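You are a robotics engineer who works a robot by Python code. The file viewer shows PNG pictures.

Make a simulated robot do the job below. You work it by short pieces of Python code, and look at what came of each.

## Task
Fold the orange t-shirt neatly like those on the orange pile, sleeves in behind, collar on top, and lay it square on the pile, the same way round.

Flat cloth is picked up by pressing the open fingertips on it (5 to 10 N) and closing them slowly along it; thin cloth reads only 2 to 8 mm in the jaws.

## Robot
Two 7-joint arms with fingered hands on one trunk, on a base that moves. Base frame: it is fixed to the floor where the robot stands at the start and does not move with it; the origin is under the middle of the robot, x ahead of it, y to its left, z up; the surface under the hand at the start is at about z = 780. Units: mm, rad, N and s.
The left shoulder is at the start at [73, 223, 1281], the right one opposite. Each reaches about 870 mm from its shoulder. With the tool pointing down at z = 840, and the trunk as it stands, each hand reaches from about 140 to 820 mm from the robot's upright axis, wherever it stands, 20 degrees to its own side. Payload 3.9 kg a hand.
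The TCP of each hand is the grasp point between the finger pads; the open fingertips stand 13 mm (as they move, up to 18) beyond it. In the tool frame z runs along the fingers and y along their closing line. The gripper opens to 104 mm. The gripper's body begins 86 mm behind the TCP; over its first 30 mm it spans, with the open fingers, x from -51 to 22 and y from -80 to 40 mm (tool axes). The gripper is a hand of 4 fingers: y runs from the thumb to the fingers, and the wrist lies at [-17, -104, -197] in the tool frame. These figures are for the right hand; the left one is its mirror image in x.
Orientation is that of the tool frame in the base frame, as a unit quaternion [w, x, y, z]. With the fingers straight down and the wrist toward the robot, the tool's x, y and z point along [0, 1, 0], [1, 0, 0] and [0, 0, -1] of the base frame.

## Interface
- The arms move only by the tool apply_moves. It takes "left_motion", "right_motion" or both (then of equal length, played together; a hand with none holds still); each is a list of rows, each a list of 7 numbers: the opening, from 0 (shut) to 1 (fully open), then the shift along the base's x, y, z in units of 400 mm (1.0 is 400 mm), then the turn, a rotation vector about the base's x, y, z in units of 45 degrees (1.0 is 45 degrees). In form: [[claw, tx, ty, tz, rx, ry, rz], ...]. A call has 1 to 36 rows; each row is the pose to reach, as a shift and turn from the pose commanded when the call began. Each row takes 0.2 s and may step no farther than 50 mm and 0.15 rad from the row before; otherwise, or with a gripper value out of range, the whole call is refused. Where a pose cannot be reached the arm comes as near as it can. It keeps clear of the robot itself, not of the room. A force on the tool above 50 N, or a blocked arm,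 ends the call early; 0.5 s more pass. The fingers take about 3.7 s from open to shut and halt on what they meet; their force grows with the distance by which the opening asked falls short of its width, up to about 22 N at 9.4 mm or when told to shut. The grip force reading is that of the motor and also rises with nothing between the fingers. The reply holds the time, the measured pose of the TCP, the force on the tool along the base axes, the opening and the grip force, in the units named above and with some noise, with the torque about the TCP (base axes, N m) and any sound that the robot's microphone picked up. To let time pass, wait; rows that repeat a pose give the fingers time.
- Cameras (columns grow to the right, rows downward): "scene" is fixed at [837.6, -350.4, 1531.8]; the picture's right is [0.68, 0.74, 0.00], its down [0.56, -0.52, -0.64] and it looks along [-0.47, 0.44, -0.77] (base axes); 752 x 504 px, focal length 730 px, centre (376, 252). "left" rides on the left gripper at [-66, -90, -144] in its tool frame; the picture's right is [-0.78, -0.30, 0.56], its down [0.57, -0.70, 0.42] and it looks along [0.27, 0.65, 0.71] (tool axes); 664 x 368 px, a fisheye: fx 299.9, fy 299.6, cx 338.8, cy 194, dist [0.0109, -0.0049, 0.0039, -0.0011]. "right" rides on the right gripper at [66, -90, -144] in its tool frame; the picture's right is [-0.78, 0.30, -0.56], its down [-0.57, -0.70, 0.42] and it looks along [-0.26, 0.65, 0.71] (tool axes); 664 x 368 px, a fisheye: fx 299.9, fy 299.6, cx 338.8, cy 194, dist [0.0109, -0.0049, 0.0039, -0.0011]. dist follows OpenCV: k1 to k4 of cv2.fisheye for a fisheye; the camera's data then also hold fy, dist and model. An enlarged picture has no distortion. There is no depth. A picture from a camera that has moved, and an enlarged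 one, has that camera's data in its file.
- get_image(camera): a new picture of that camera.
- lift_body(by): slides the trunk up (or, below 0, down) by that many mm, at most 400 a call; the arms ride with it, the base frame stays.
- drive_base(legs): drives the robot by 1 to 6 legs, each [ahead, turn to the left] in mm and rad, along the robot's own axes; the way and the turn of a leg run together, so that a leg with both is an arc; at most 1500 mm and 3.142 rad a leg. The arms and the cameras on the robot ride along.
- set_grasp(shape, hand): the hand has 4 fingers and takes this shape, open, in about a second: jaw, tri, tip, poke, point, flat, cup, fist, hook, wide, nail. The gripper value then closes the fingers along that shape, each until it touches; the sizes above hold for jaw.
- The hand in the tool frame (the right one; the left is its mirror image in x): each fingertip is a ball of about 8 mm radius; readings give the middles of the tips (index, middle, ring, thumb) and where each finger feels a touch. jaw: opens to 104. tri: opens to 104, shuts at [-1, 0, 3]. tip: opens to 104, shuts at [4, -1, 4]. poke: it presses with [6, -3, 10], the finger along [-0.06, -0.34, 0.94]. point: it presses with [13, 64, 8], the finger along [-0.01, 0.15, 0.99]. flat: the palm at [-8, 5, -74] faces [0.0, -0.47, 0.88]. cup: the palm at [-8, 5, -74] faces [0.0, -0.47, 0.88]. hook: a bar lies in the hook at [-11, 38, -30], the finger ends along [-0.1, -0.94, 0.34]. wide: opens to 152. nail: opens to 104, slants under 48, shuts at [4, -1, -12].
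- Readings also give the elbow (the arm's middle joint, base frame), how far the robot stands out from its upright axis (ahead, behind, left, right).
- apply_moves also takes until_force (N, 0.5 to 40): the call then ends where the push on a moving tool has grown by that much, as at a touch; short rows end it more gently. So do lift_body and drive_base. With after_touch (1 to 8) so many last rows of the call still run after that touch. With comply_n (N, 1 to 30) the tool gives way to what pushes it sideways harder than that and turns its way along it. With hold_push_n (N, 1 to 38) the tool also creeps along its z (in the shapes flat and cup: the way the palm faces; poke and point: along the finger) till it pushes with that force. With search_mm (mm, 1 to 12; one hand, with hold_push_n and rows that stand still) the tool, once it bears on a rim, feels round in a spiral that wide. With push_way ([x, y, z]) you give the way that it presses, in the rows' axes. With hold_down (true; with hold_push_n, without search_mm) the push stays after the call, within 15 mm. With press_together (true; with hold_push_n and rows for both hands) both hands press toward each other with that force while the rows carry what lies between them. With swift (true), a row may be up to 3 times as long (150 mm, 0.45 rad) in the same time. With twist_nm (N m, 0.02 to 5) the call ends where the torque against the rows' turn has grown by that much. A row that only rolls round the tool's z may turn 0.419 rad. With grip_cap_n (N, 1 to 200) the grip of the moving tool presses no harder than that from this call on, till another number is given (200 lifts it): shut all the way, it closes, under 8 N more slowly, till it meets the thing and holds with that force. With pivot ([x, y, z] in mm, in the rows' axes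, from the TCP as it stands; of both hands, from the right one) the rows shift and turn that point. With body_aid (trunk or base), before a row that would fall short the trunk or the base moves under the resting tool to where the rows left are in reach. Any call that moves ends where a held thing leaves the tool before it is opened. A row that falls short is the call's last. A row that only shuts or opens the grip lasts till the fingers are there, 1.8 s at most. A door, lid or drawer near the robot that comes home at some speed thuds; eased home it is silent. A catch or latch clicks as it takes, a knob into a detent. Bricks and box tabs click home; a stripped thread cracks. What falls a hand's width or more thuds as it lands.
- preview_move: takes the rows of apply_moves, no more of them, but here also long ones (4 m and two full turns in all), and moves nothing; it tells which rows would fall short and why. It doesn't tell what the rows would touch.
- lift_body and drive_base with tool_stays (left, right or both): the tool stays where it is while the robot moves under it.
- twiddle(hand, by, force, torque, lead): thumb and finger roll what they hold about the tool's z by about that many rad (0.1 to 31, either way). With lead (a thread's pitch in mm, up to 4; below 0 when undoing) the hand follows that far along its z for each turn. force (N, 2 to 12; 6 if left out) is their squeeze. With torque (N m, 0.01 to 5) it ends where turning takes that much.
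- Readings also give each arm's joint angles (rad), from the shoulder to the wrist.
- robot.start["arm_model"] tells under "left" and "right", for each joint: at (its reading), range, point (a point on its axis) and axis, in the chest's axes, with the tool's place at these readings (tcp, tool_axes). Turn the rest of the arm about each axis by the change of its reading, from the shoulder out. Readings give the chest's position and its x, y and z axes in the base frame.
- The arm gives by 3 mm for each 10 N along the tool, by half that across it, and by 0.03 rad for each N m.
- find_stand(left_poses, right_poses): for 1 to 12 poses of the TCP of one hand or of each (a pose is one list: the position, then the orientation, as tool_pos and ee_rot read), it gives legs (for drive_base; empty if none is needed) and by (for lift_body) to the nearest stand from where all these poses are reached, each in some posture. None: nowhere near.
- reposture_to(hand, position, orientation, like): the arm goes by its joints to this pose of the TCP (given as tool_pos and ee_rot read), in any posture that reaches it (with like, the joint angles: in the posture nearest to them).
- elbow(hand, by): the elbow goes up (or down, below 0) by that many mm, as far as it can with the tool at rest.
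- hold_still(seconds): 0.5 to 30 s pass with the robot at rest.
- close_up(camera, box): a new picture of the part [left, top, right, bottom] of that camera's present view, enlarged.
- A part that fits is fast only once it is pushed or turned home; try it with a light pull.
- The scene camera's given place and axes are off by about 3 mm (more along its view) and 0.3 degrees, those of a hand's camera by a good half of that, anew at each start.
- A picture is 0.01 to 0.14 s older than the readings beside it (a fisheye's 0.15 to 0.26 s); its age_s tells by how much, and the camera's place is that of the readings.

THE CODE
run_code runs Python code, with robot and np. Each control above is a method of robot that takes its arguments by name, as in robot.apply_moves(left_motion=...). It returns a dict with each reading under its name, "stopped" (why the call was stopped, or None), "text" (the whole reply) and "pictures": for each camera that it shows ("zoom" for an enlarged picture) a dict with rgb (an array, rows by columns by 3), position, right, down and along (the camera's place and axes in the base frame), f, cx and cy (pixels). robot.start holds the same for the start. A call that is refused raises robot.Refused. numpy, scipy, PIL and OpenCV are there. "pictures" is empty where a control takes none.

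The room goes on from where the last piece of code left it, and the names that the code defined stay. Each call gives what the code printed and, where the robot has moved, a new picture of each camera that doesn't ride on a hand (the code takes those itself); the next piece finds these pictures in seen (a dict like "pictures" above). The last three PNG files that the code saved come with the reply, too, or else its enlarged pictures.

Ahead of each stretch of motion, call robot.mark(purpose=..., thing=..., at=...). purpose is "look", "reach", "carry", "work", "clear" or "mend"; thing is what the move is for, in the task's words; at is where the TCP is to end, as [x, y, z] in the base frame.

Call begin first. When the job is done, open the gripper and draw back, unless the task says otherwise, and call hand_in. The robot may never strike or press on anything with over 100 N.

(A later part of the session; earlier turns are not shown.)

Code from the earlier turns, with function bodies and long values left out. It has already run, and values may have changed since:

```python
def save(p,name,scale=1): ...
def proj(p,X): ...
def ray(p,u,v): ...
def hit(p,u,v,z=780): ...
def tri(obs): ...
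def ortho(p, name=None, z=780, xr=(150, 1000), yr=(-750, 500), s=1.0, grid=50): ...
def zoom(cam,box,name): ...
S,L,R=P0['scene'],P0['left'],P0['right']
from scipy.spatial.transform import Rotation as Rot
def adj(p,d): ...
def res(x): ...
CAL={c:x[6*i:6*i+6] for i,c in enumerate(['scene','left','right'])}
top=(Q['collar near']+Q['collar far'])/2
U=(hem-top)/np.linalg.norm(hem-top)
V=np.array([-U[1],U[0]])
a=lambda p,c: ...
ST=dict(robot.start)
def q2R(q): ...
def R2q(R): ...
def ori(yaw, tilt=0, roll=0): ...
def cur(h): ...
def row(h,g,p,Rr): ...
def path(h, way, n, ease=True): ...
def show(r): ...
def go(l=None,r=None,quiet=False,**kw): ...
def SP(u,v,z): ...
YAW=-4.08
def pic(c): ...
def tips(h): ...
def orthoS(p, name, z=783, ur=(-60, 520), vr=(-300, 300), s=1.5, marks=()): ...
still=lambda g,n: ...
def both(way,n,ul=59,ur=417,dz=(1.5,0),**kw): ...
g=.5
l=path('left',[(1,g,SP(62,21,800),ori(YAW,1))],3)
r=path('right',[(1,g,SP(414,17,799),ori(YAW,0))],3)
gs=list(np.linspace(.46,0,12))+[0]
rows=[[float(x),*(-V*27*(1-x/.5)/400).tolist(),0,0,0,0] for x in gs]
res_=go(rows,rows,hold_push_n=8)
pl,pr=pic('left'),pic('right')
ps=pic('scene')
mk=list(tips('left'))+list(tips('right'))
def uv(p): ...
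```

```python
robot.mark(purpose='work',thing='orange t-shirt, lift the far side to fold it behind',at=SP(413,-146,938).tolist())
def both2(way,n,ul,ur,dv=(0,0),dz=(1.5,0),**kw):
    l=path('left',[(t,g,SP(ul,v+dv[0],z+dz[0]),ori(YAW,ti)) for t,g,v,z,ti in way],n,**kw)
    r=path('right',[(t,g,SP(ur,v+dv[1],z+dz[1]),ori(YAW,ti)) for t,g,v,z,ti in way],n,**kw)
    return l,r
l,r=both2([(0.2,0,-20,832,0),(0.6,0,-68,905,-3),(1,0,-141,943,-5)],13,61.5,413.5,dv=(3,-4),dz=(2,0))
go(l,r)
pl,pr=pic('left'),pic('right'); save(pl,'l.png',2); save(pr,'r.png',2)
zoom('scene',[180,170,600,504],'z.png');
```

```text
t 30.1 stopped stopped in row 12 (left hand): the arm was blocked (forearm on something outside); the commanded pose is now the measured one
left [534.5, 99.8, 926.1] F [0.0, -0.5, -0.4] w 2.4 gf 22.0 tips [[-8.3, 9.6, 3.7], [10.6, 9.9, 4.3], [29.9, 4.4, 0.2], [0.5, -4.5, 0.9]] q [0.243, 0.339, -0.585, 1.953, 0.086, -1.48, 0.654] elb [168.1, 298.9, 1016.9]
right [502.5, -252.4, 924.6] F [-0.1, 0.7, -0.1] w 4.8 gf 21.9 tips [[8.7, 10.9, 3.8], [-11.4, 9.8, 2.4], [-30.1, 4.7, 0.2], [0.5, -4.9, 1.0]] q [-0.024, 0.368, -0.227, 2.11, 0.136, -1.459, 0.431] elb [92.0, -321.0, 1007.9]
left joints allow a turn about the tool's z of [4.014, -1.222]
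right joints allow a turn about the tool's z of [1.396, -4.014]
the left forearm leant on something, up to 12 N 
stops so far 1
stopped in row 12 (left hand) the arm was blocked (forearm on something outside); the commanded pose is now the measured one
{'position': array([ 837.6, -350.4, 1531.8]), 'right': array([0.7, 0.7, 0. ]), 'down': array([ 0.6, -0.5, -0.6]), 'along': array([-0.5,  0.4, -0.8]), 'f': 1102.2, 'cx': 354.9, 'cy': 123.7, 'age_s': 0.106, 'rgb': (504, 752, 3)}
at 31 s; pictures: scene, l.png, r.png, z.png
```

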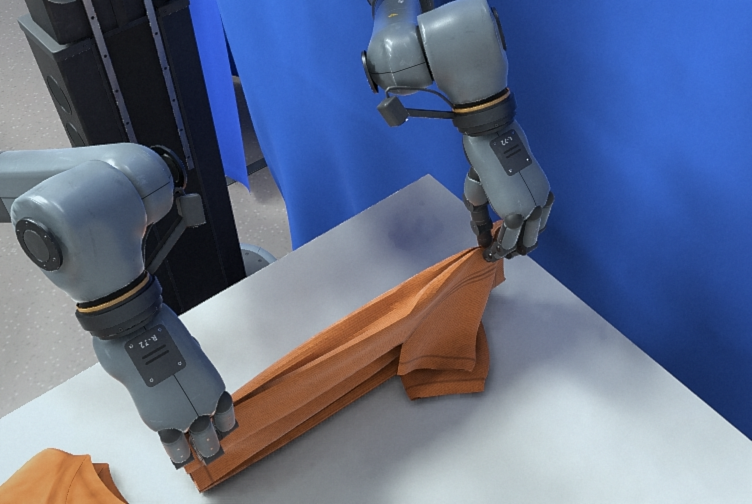

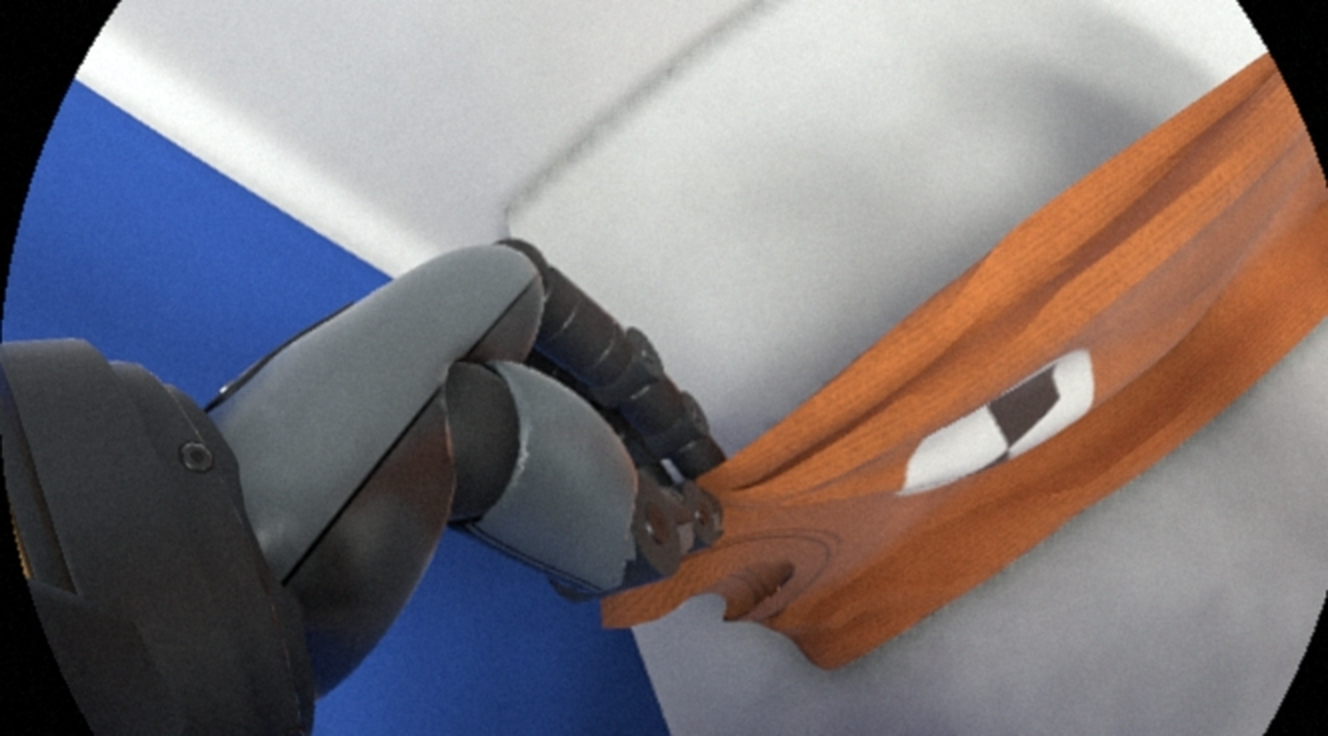

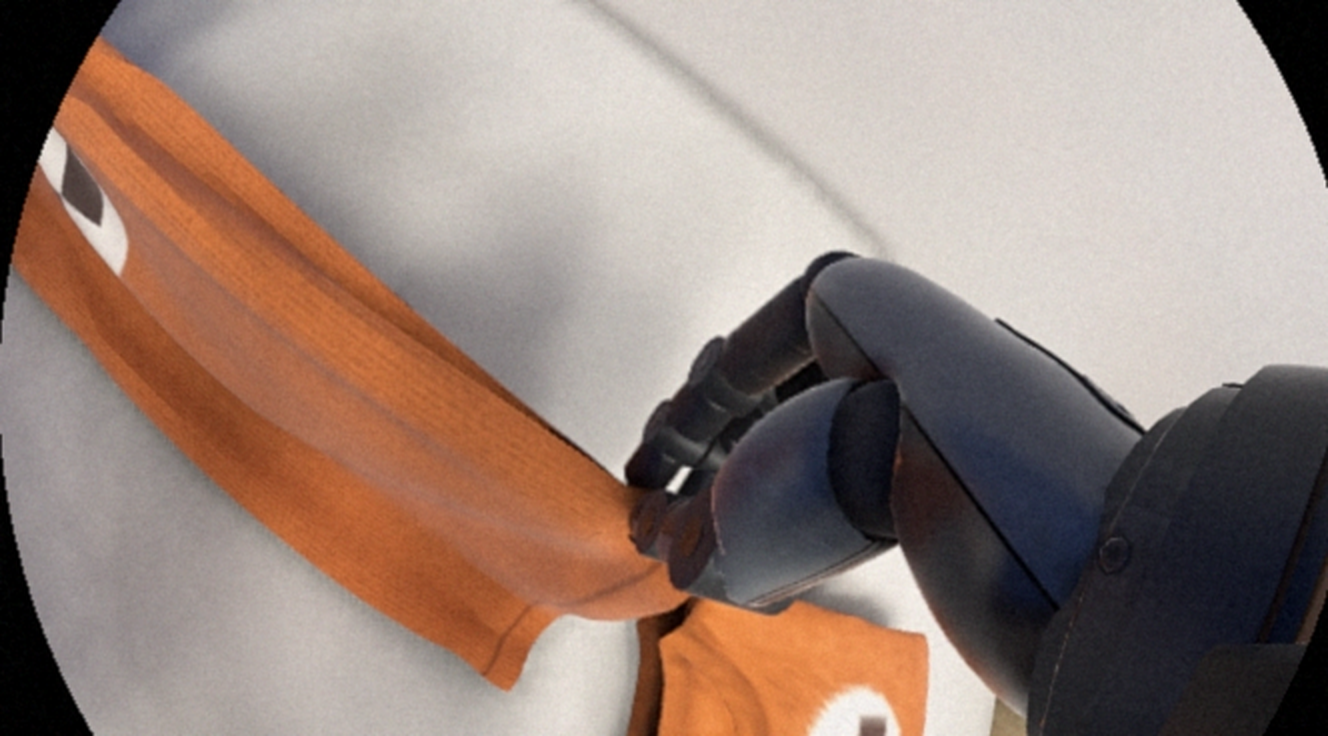

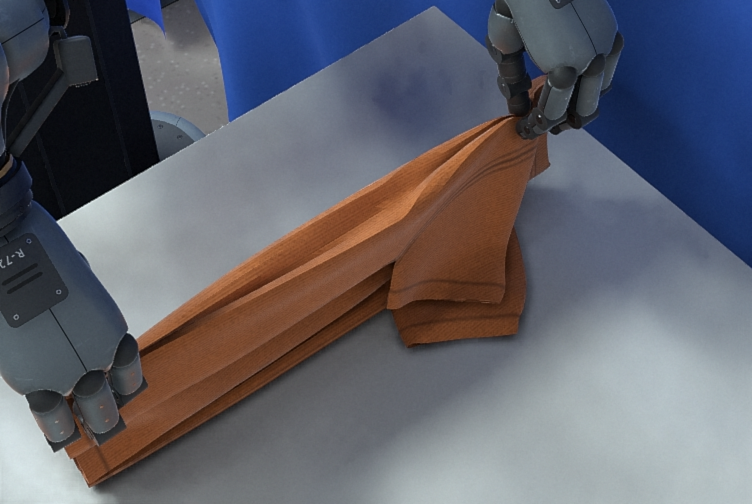

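```python
zz=adj(zoom('scene',[370,240,530,410],'z.png'),CAL['scene'])
ps=pic('scene'); mk=list(tips('left'))+list(tips('right'))
print([uv(m) for m in mk])
orthoS(ps,'os.png',z=785,marks=mk,vr=(-260,130),s=2)
for nm,(u_,v_) in {'far tip':(473,372),'far low':(397,374),'near tip':(484,392),'near low':(413,400)}.items():
    print(nm,[uv(hit(ps,u_,v_,z)) for z in (785,800,815,830)])
# backdrop foot line
print([hit(S,u_,v_,0) for u_,v_ in [(291,240),(287,205)]])
```

```text
{'position': array([ 837.6, -350.4, 1531.8]), 'right': array([0.7, 0.7, 0. ]), 'down': array([ 0.6, -0.5, -0.6]), 'along': array([-0.5,  0.4, -0.8]), 'f': 2165.4, 'cx': 156.6, 'cy': 35.6, 'age_s': 0.106, 'rgb': (504, 752, 3)}
[array([ 70.1, -96.5, 921.7]), array([ 51.2, -96.2, 921.1]), array([  31.9, -101.3,  925.6]), array([  61.2, -110.3,  925.5]), array([ 406.6, -102.1,  919.9]), array([ 426.7, -103. ,  921.4]), array([ 445.4, -107.9,  924.1]), array([ 414.8, -117.6,  924. ])]
far tip [array([118.2, -49.8, 785. ]), array([125.6, -44.3, 800. ]), array([133. , -38.7, 815. ]), array([140.4, -33.1, 830. ])]
far low [array([ 189.9, -103.6,  785. ]), array([195.9, -96.9, 800. ]), array([201.9, -90.2, 815. ]), array([207.8, -83.6, 830. ])]
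near tip [array([126.6, -22.6, 785. ]), array([133.9, -17.6, 800. ]), array([141.1, -12.5, 815. ]), array([148.3,  -7.5, 830. ])]
near low [array([197.4, -65.8, 785. ]), array([203.2, -59.9, 800. ]), array([209.1, -54. , 815. ]), array([214.9, -48.1, 830. ])]
[array([-301.3,  376.6,    0. ]), array([-414.7,  451.5,    0. ])]
at 31 s; pictures: z.png, os.png
```

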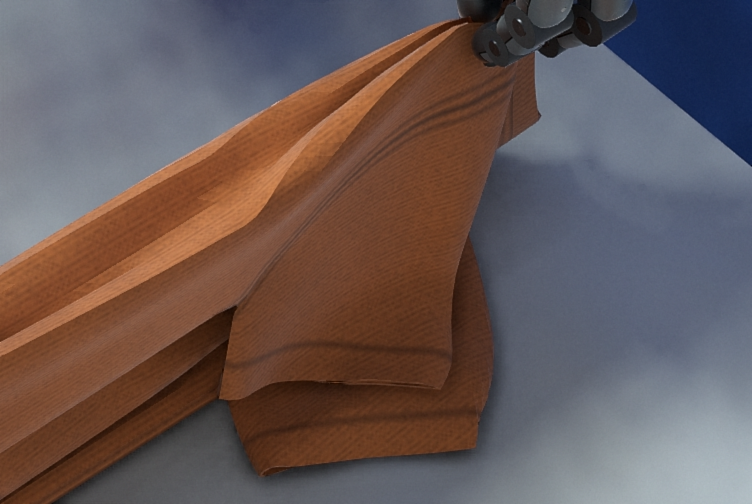

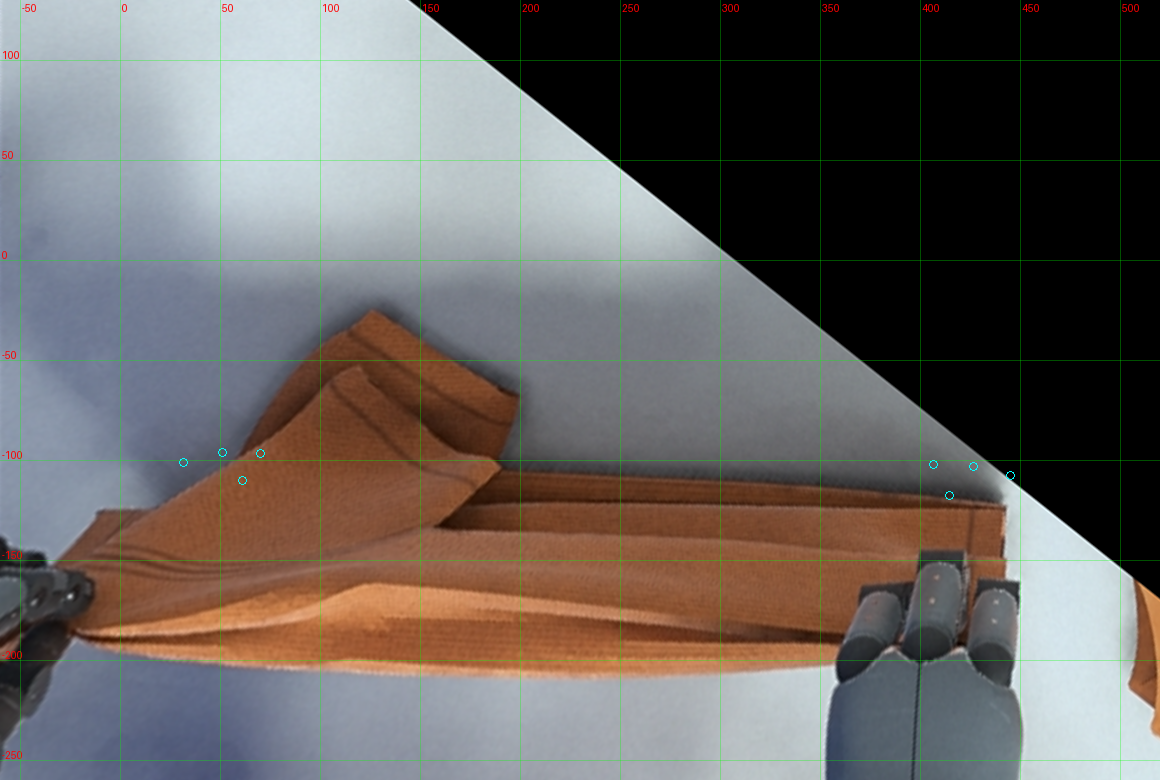

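```python
orthoS(pl,'ol.png',z=787,marks=mk,vr=(-260,60),s=2); orthoS(pr,'or.png',z=787,marks=mk,vr=(-260,60),s=2)
# arm model
AM=robot.start['arm_model']
def fk(h,q):
    m=AM[h]; Rr=Rot.identity(); t=np.zeros(3); P=[]
    for i in range(7):
        p=np.array(m['point'][i]); P.append(Rr.apply(p)+t)
        Ri=Rot.from_rotvec(np.array(m['axis'][i])*(q[i]-m['at'][i]))
        t=t+Rr.apply(p-Ri.apply(p)); Rr=Rr*Ri
    P.append(Rr.apply(m['tcp'])+t)
    C=np.array(ST['chest axes']).T; return np.array(P)@C.T+np.array(ST['chest position']), Rot.from_matrix(C)*Rr*Rot.from_matrix(np.array(m['tool_axes']).T)
print(fk('left',ST['left_joint angles'])[0])
for q in ([-0.26, 0.265, -0.634, 1.805, -0.6, -0.707, 0.881],[0.422, 0.227, -0.494, 1.604, -0.044, -1.124, 0.613],[0.108, 0.229, -0.564, 1.686, -0.105, -1.096, 0.609]): print(fk('left',q)[0][3:6].ravel())
print(ST['stands out'],ST['robot x, y, heading'])
```

```text
[[  70.4  152.8 1280.9]
 [  75.3  222.2 1281.5]
 [  96.2  250.4 1202.1]
 [ 169.1  298.7 1017.2]
 [ 257.4  229.3 1030. ]
 [ 447.   122.8 1131.1]
 [ 476.6  120.6 1084.8]
 [ 534.6   99.5  927.1]]
[  14.1  280.  1001.3  101.7  223.3  957.8  323.4  132.1  965.9]
[ 220.4  262.6 1032.   317.8  205.4 1034.5  524.6  121.  1122. ]
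[ 128.6  271.3 1000.   223.8  214.   979.6  445.2  130.3 1018.6]
[590.0, 240.0, 370.0, 390.0] [-1.5, 0.1, -0.001]
at 31 s; pictures: ol.png, or.png
```

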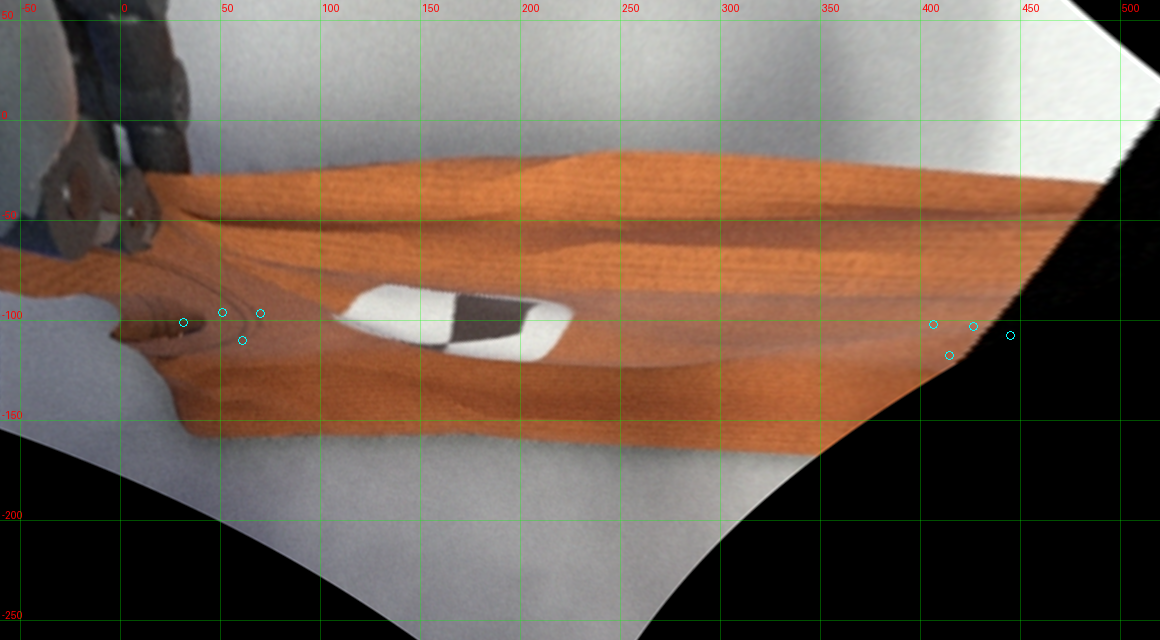

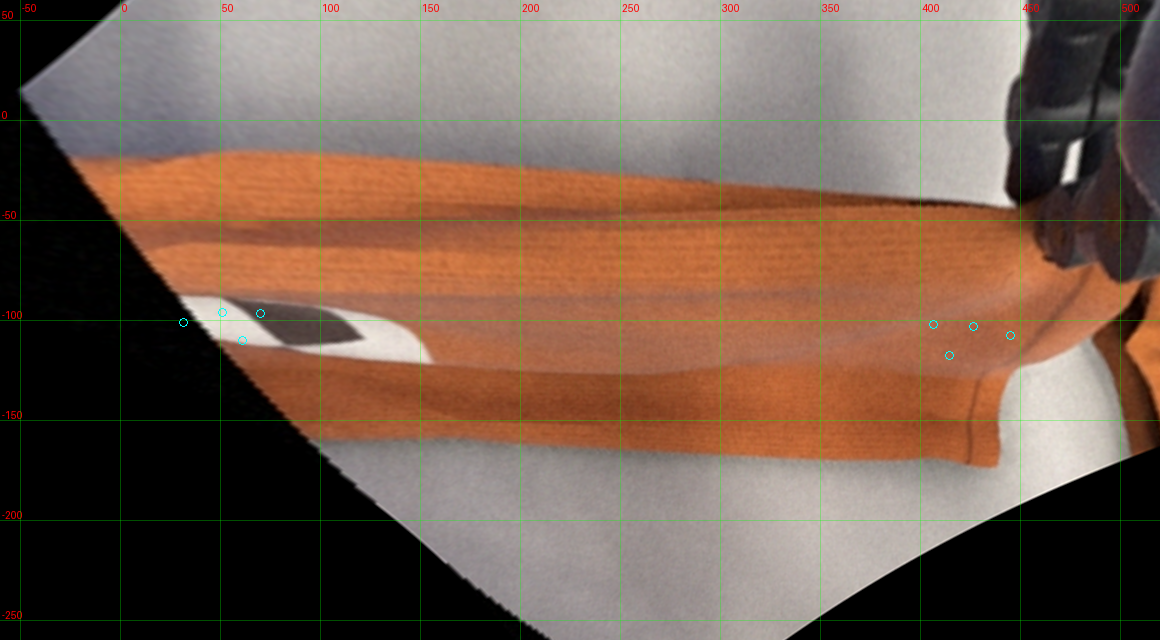

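```python
robot.mark(purpose='mend',thing='left elbow, away from the blue backdrop',at=cur('left')[0].tolist())
res_=robot.elbow(hand='left',by=-17); ST.update(res_); show(res_); print(res_['stands out'])
```

```text
t 31.8 stopped None
left [534.8, 100.0, 925.7] F [0.1, -0.5, -0.5] w 2.4 gf 22.5 tips [[-8.3, 10.6, 4.1], [10.6, 9.9, 4.3], [29.9, 4.4, 0.2], [0.5, -4.5, 0.9]] q [0.19, 0.187, -0.497, 1.923, -0.016, -1.491, 0.517] elb [152.9, 260.1, 1004.1]
right [502.1, -252.5, 924.8] F [0.3, 0.6, 0.3] w 4.8 gf 21.7 tips [[8.7, 10.9, 3.8], [-11.4, 9.8, 2.4], [-30.1, 4.7, 0.2], [0.5, -4.9, 1.0]] q [-0.024, 0.368, -0.227, 2.108, 0.134, -1.459, 0.431] elb [90.9, -321.1, 1008.0]
the left forearm leant on something, up to 4 N 
stops so far 1
[590.0, 240.0, 330.0, 390.0]
at 32 s; pictures: scene
```

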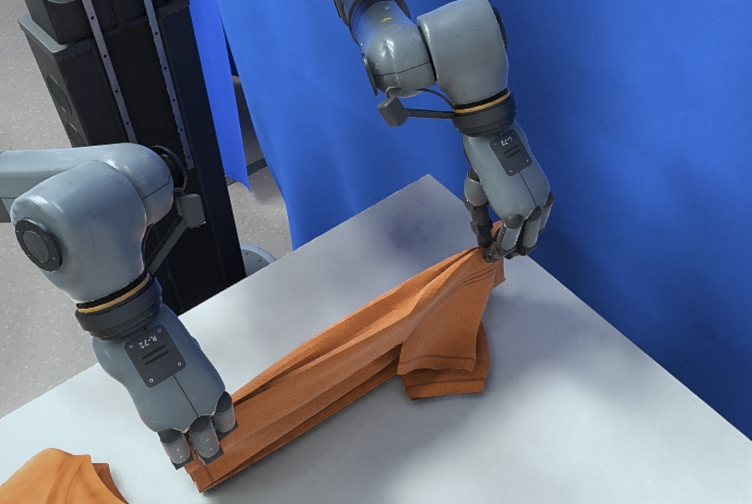

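```python
robot.mark(purpose='work',thing='orange t-shirt, lift the far side to fold it behind',at=SP(414,-132,940).tolist())
l,r=both2([(1,0,-124,938,-8)],2,61.5,414,dv=(3,-5),dz=(1.5,0),ease=False)
res_=go(l,r); print(res_['stands out'])
```

```text
t 32.9 stopped None
left [519.5, 101.7, 940.0] F [0.1, -0.3, -0.1] w 2.4 gf 21.6 tips [[-8.2, 9.2, 4.0], [10.6, 9.9, 4.3], [29.9, 4.4, 0.2], [0.5, -4.5, 0.9]] q [0.216, 0.225, -0.51, 1.979, 0.051, -1.6, 0.548] elb [161.0, 270.0, 1008.0]
right [485.6, -249.6, 938.1] F [0.2, 0.6, 0.1] w 4.8 gf 22.6 tips [[8.7, 10.9, 3.8], [-11.4, 9.8, 2.4], [-30.1, 4.7, 0.2], [0.5, -4.9, 1.0]] q [-0.014, 0.37, -0.218, 2.159, 0.168, -1.574, 0.431] elb [95.1, -322.1, 1008.9]
left joints allow a turn about the tool's z of [4.014, -1.047]
right joints allow a turn about the tool's z of [1.222, -4.014]
stops so far 1
[570.0, 240.0, 340.0, 390.0]
at 33 s; pictures: scene
```

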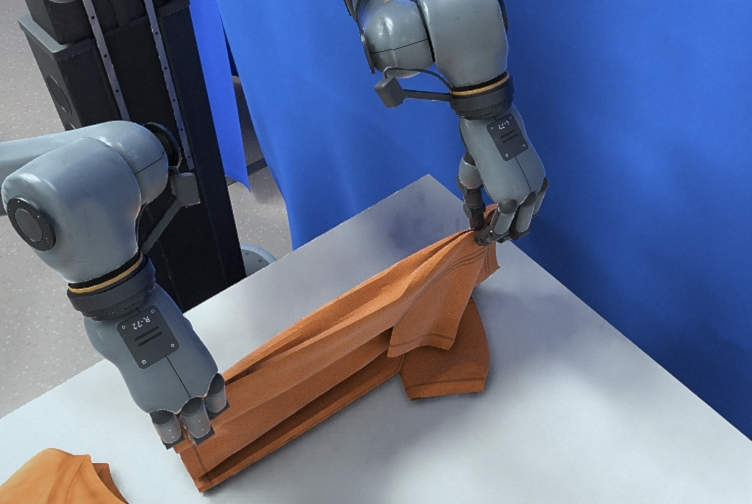

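```python
robot.mark(purpose='mend',thing='left elbow, away from the blue backdrop',at=cur('left')[0].tolist())
res_=robot.elbow(hand='left',by=-14); ST.update(res_); print(res_['left_elbow'],res_['stands out'],res_['stopped'])
robot.mark(purpose='work',thing='orange t-shirt, lift the far side to fold it behind',at=SP(414,-172,946).tolist())
l,r=both2([(1,0,-165,946,-12)],4,61.5,414,dv=(5,-7),dz=(1,0))
res_=go(l,r); print(res_['stands out'])
pl,pr,ps=pic('left'),pic('right'),pic('scene'); save(pl,'l.png',2); save(pr,'r.png',2)
zoom('scene',[150,170,570,504],'z.png');
```

```text
[162.1, 269.9, 1007.8] [570.0, 240.0, 340.0, 390.0] None
t 34.9 stopped None
left [479.7, 104.1, 947.3] F [0.0, -0.5, 0.0] w 2.4 gf 22.3 tips [[-8.2, 9.2, 4.0], [10.6, 9.9, 4.3], [29.9, 4.4, 0.2], [0.5, -4.5, 0.9]] q [0.162, 0.222, -0.524, 2.086, 0.051, -1.724, 0.55] elb [145.0, 269.9, 1004.2]
right [443.9, -246.5, 945.7] F [-0.1, 0.5, 0.0] w 4.8 gf 21.7 tips [[8.7, 10.9, 3.8], [-11.4, 9.8, 2.4], [-30.1, 4.7, 0.2], [0.5, -4.9, 1.0]] q [-0.08, 0.365, -0.215, 2.272, 0.182, -1.688, 0.442] elb [74.1, -321.0, 1007.1]
left joints allow a turn about the tool's z of [4.014, -0.698]
right joints allow a turn about the tool's z of [1.047, -4.014]
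stops so far 1
[540.0, 240.0, 340.0, 390.0]
{'position': array([ 837.6, -350.4, 1531.8]), 'right': array([0.7, 0.7, 0. ]), 'down': array([ 0.6, -0.5, -0.6]), 'along': array([-0.5,  0.4, -0.8]), 'f': 1102.2, 'cx': 400.1, 'cy': 123.7, 'age_s': 0.123, 'rgb': (504, 752, 3)}
at 36 s; pictures: scene, l.png, r.png, z.png
```

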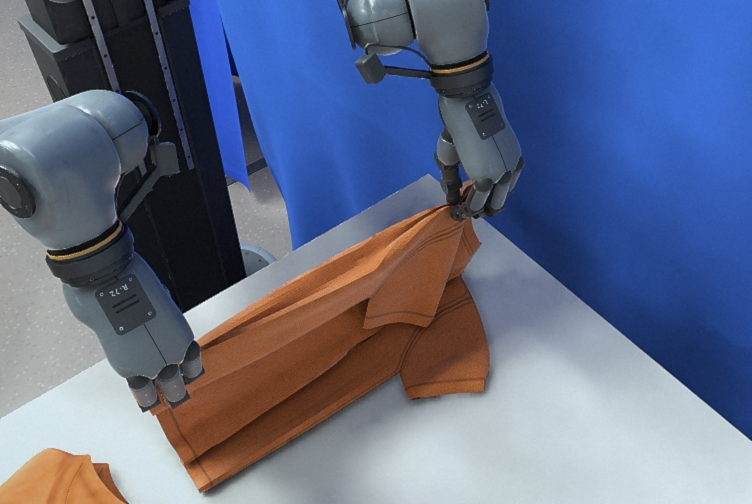

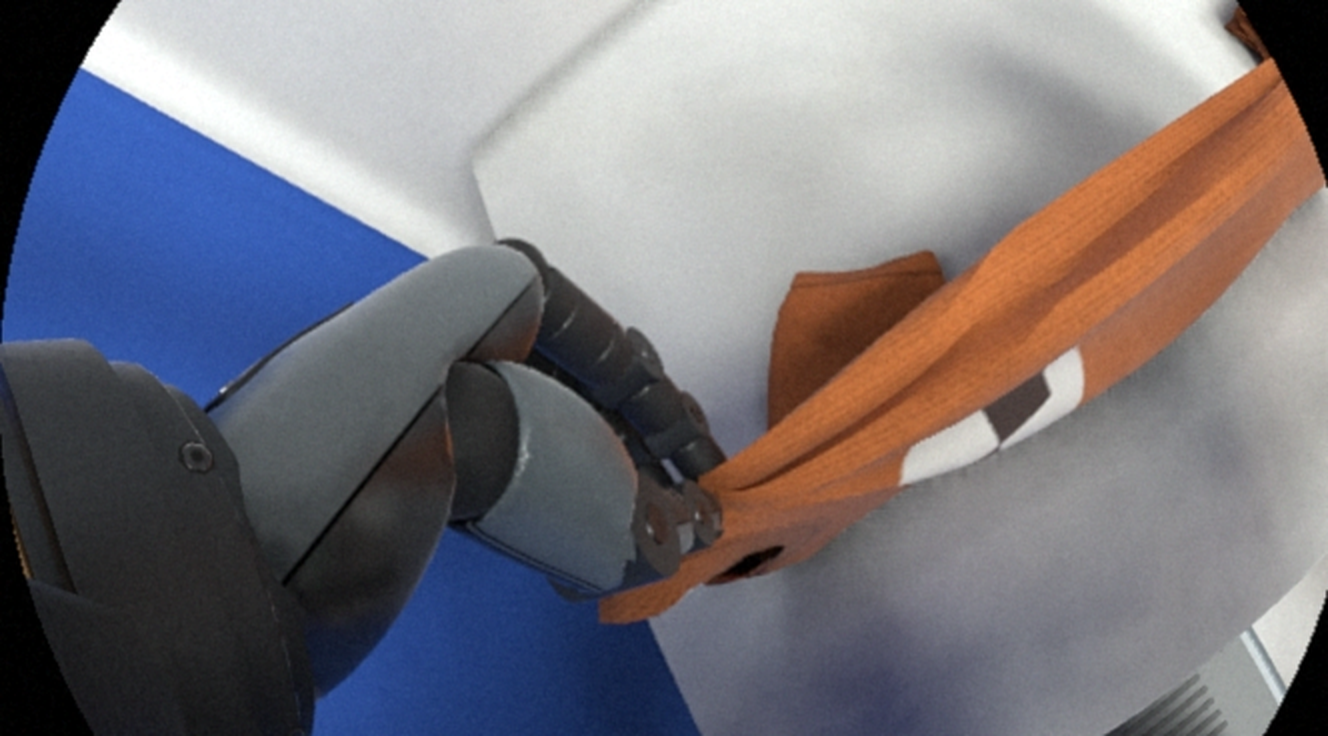

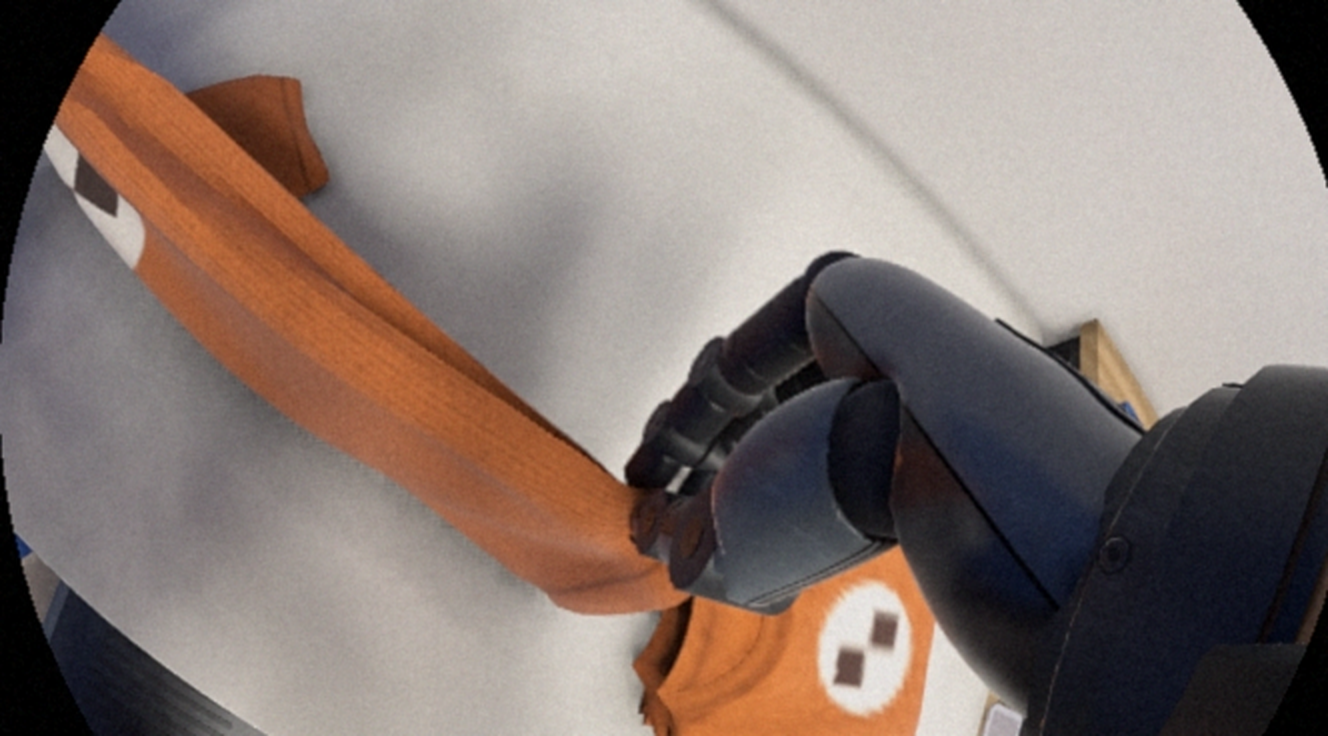

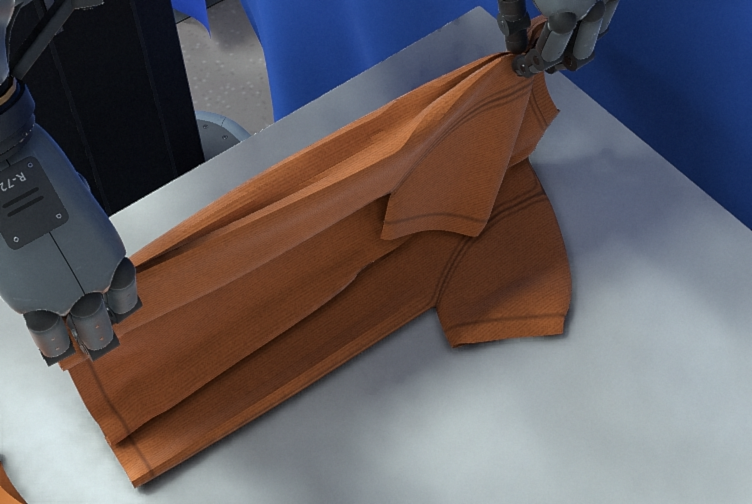

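```python
mk=list(tips('left'))+list(tips('right'))
orthoS(ps,'os.png',z=787,marks=mk,vr=(-280,30),s=2)
zoom('scene',[120,380,260,500],'z.png');
zoom('right',[180,210,340,330],'z2.png');
```

```text
{'position': array([ 837.6, -350.4, 1531.8]), 'right': array([0.7, 0.7, 0. ]), 'down': array([ 0.6, -0.5, -0.6]), 'along': array([-0.5,  0.4, -0.8]), 'f': 3067.7, 'cx': 1157.2, 'cy': -537.6, 'age_s': 0.123, 'rgb': (504, 752, 3)}
{'position': array([ 391.3, -176.8, 1104.8]), 'right': array([ 0.3, -0.8,  0.5]), 'down': array([-0.8, -0.5, -0.3]), 'along': array([ 0.5, -0.3, -0.8]), 'f': 1043.0, 'cx': 659.2, 'cy': 21.3, 'age_s': 0.201, 'rgb': (664, 664, 3)}
at 36 s; pictures: os.png, z.png, z2.png
```

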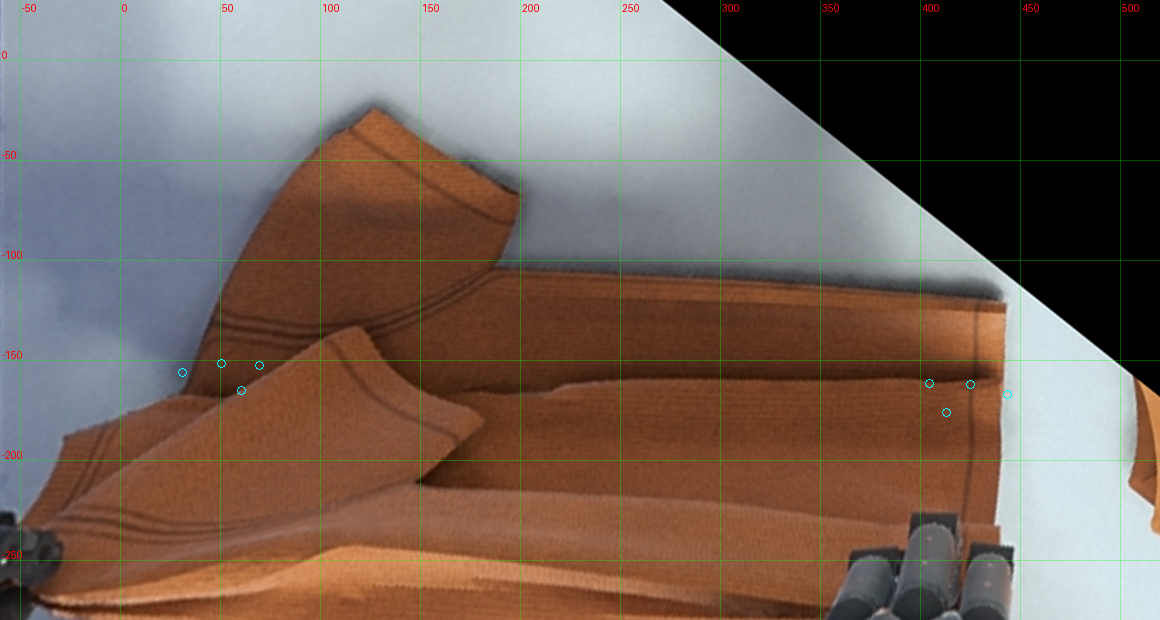

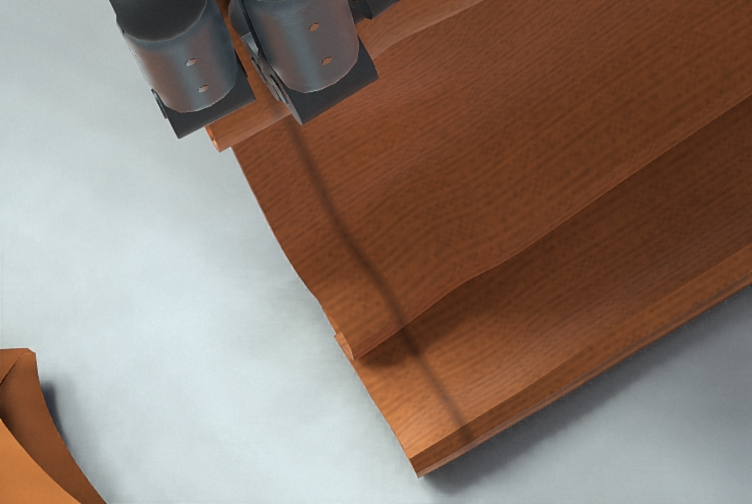

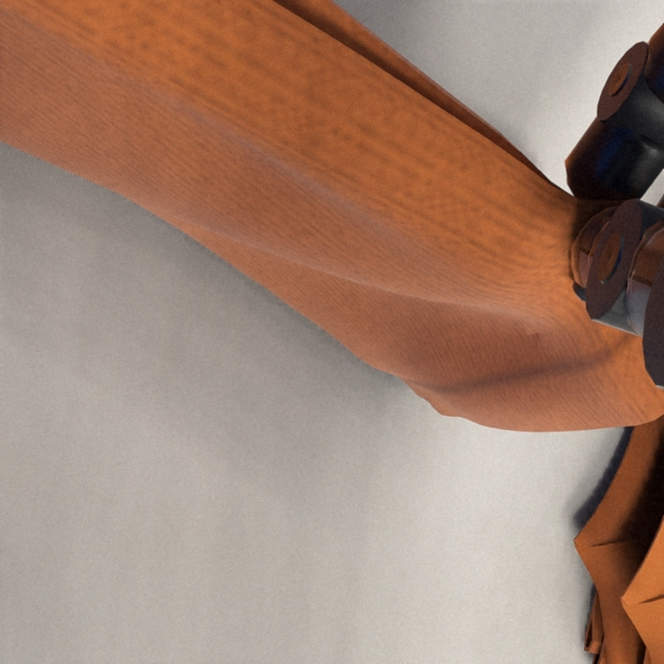

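```python
robot.mark(purpose='work',thing='orange t-shirt, lay the far side and sleeve in behind',at=SP(414,-14,803).tolist())
l,r=both2([(0.42,0,-104,880,-14),(0.73,0,-58,832,-16),(1,0,-10,803,-16)],15,62,413.5,dv=(4,-4),dz=(2,0))
res_=go(l,r); print(res_['stands out'])
pl,pr,ps=pic('left'),pic('right'),pic('scene'); save(pl,'l.png',2); save(pr,'r.png',2)
mk=list(tips('left'))+list(tips('right'))
orthoS(ps,'os.png',z=790,marks=mk,vr=(-230,100),s=2)
```

```text
t 39.3 stopped None
left [634.4, 92.1, 804.7] F [-0.5, 0.1, 0.5] w 2.4 gf 22.1 tips [[-8.2, 9.2, 4.0], [10.6, 9.9, 4.3], [29.9, 4.4, 0.2], [0.5, -4.5, 0.9]] q [0.628, 0.215, -0.648, 1.103, 0.349, -1.183, 0.6] elb [269.9, 245.9, 1064.0]
right [600.8, -257.7, 803.4] F [-0.3, 0.7, 0.3] w 4.8 gf 22.3 tips [[8.7, 10.9, 3.8], [-11.4, 9.8, 2.4], [-30.1, 4.7, 0.2], [0.5, -4.9, 1.0]] q [0.356, 0.319, -0.272, 1.339, 0.281, -1.251, 0.365] elb [205.0, -297.7, 1032.0]
left joints allow a turn about the tool's z of [1.047, -1.047]
right joints allow a turn about the tool's z of [1.571, -1.222]
stops so far 1
[700.0, 240.0, 330.0, 370.0]
at 39 s; pictures: scene, l.png, r.png, os.png
```

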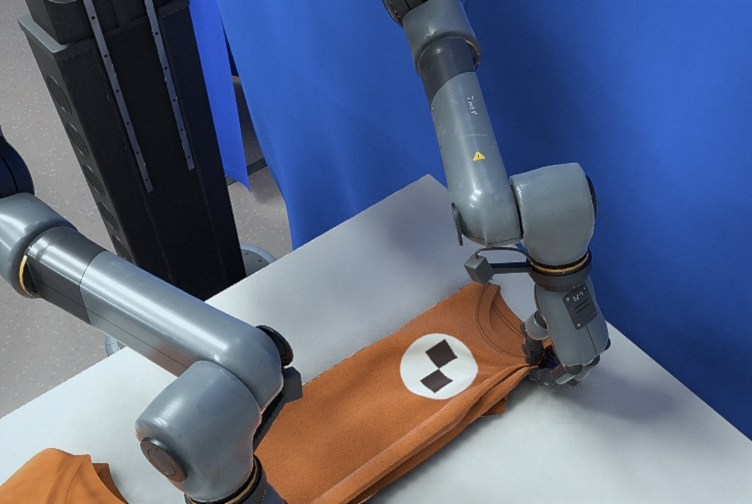

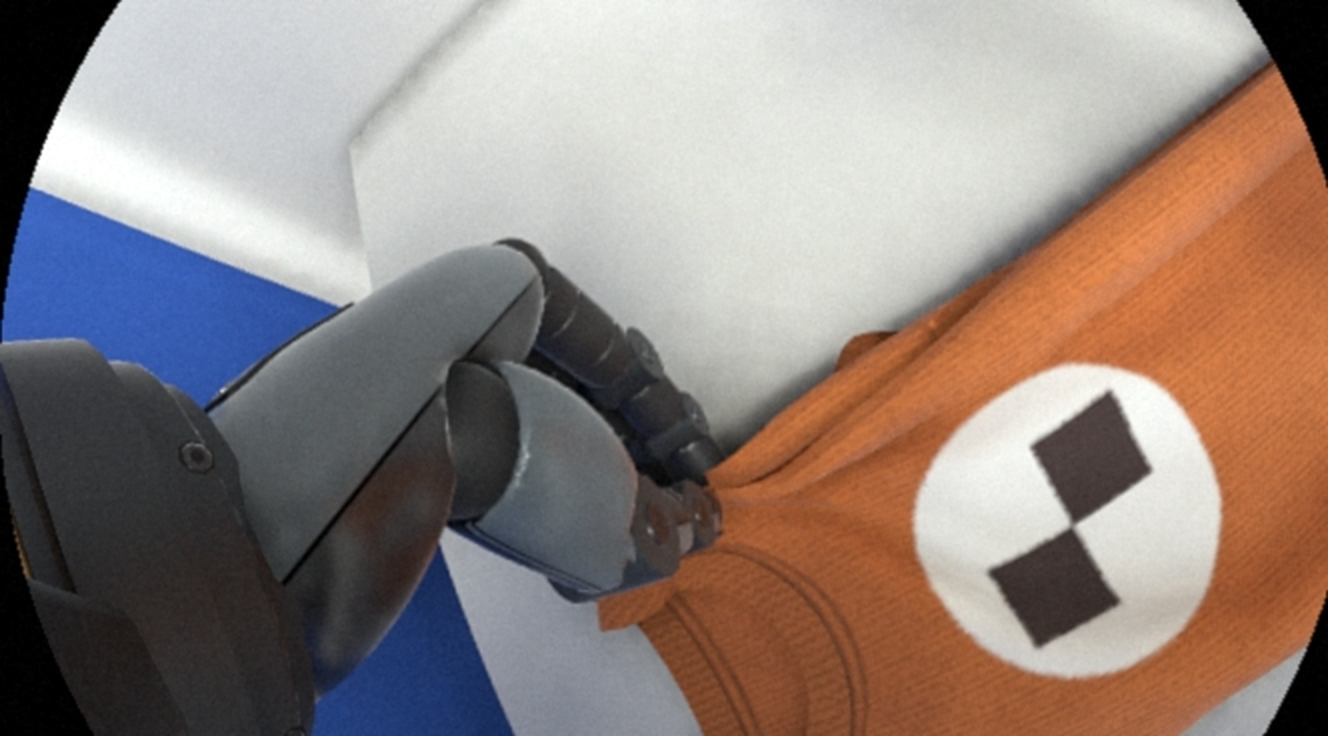

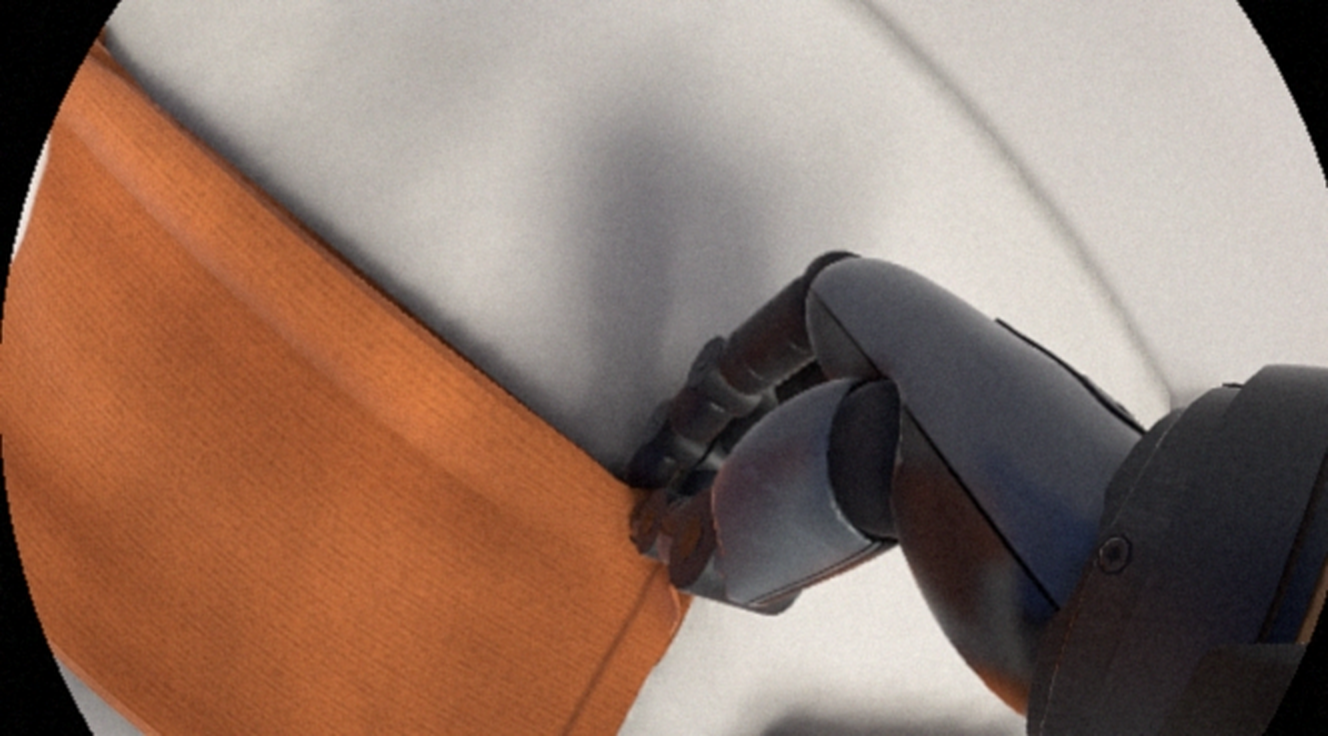

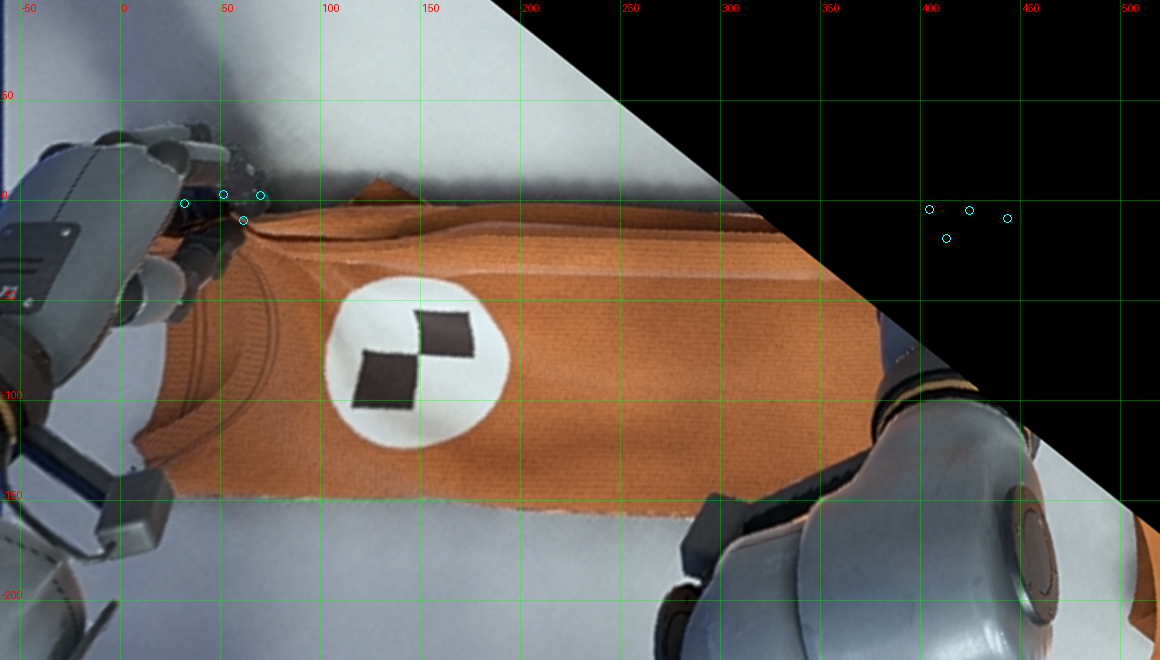

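```python
robot.mark(purpose='work',thing='orange t-shirt, draw the far fold out flat',at=SP(414,0,804).tolist())
l,r=both2([(1,0,5,805,-18)],3,62,413.5,dv=(5,-5),dz=(3,-1))
res_=go(l,r)
pl,pr,ps=pic('left'),pic('right'),pic('scene'); save(pl,'l.png',2)
mk=list(tips('left'))+list(tips('right'))
orthoS(ps,'os.png',z=792,marks=mk,vr=(-230,100),s=2)
zoom('scene',[330,260,630,470],'z.png');
```

```text
t 40.3 stopped None
left [650.2, 91.5, 808.4] F [-0.3, -0.6, -0.1] w 2.4 gf 22.1 tips [[-8.2, 9.2, 4.0], [10.6, 9.9, 4.3], [29.9, 4.4, 0.2], [0.5, -4.5, 0.9]] q [0.73, 0.222, -0.707, 0.986, 0.457, -1.157, 0.592] elb [292.0, 239.9, 1083.9]
right [615.2, -258.4, 803.7] F [-0.1, 0.8, 0.4] w 4.8 gf 22.4 tips [[8.7, 10.9, 3.8], [-11.4, 9.8, 2.4], [-30.1, 4.7, 0.2], [0.5, -4.9, 1.0]] q [0.44, 0.312, -0.279, 1.229, 0.3, -1.262, 0.363] elb [228.1, -291.8, 1043.0]
left joints allow a turn about the tool's z of [0.873, -0.873]
right joints allow a turn about the tool's z of [1.222, -1.047]
stops so far 1
{'position': array([ 837.6, -350.4, 1531.8]), 'right': array([0.7, 0.7, 0. ]), 'down': array([ 0.6, -0.5, -0.6]), 'along': array([-0.5,  0.4, -0.8]), 'f': 1753.0, 'cx': 126.4, 'cy': -19.2, 'age_s': 0.133, 'rgb': (504, 752, 3)}
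at 40 s; pictures: scene, l.png, os.png, z.png
```

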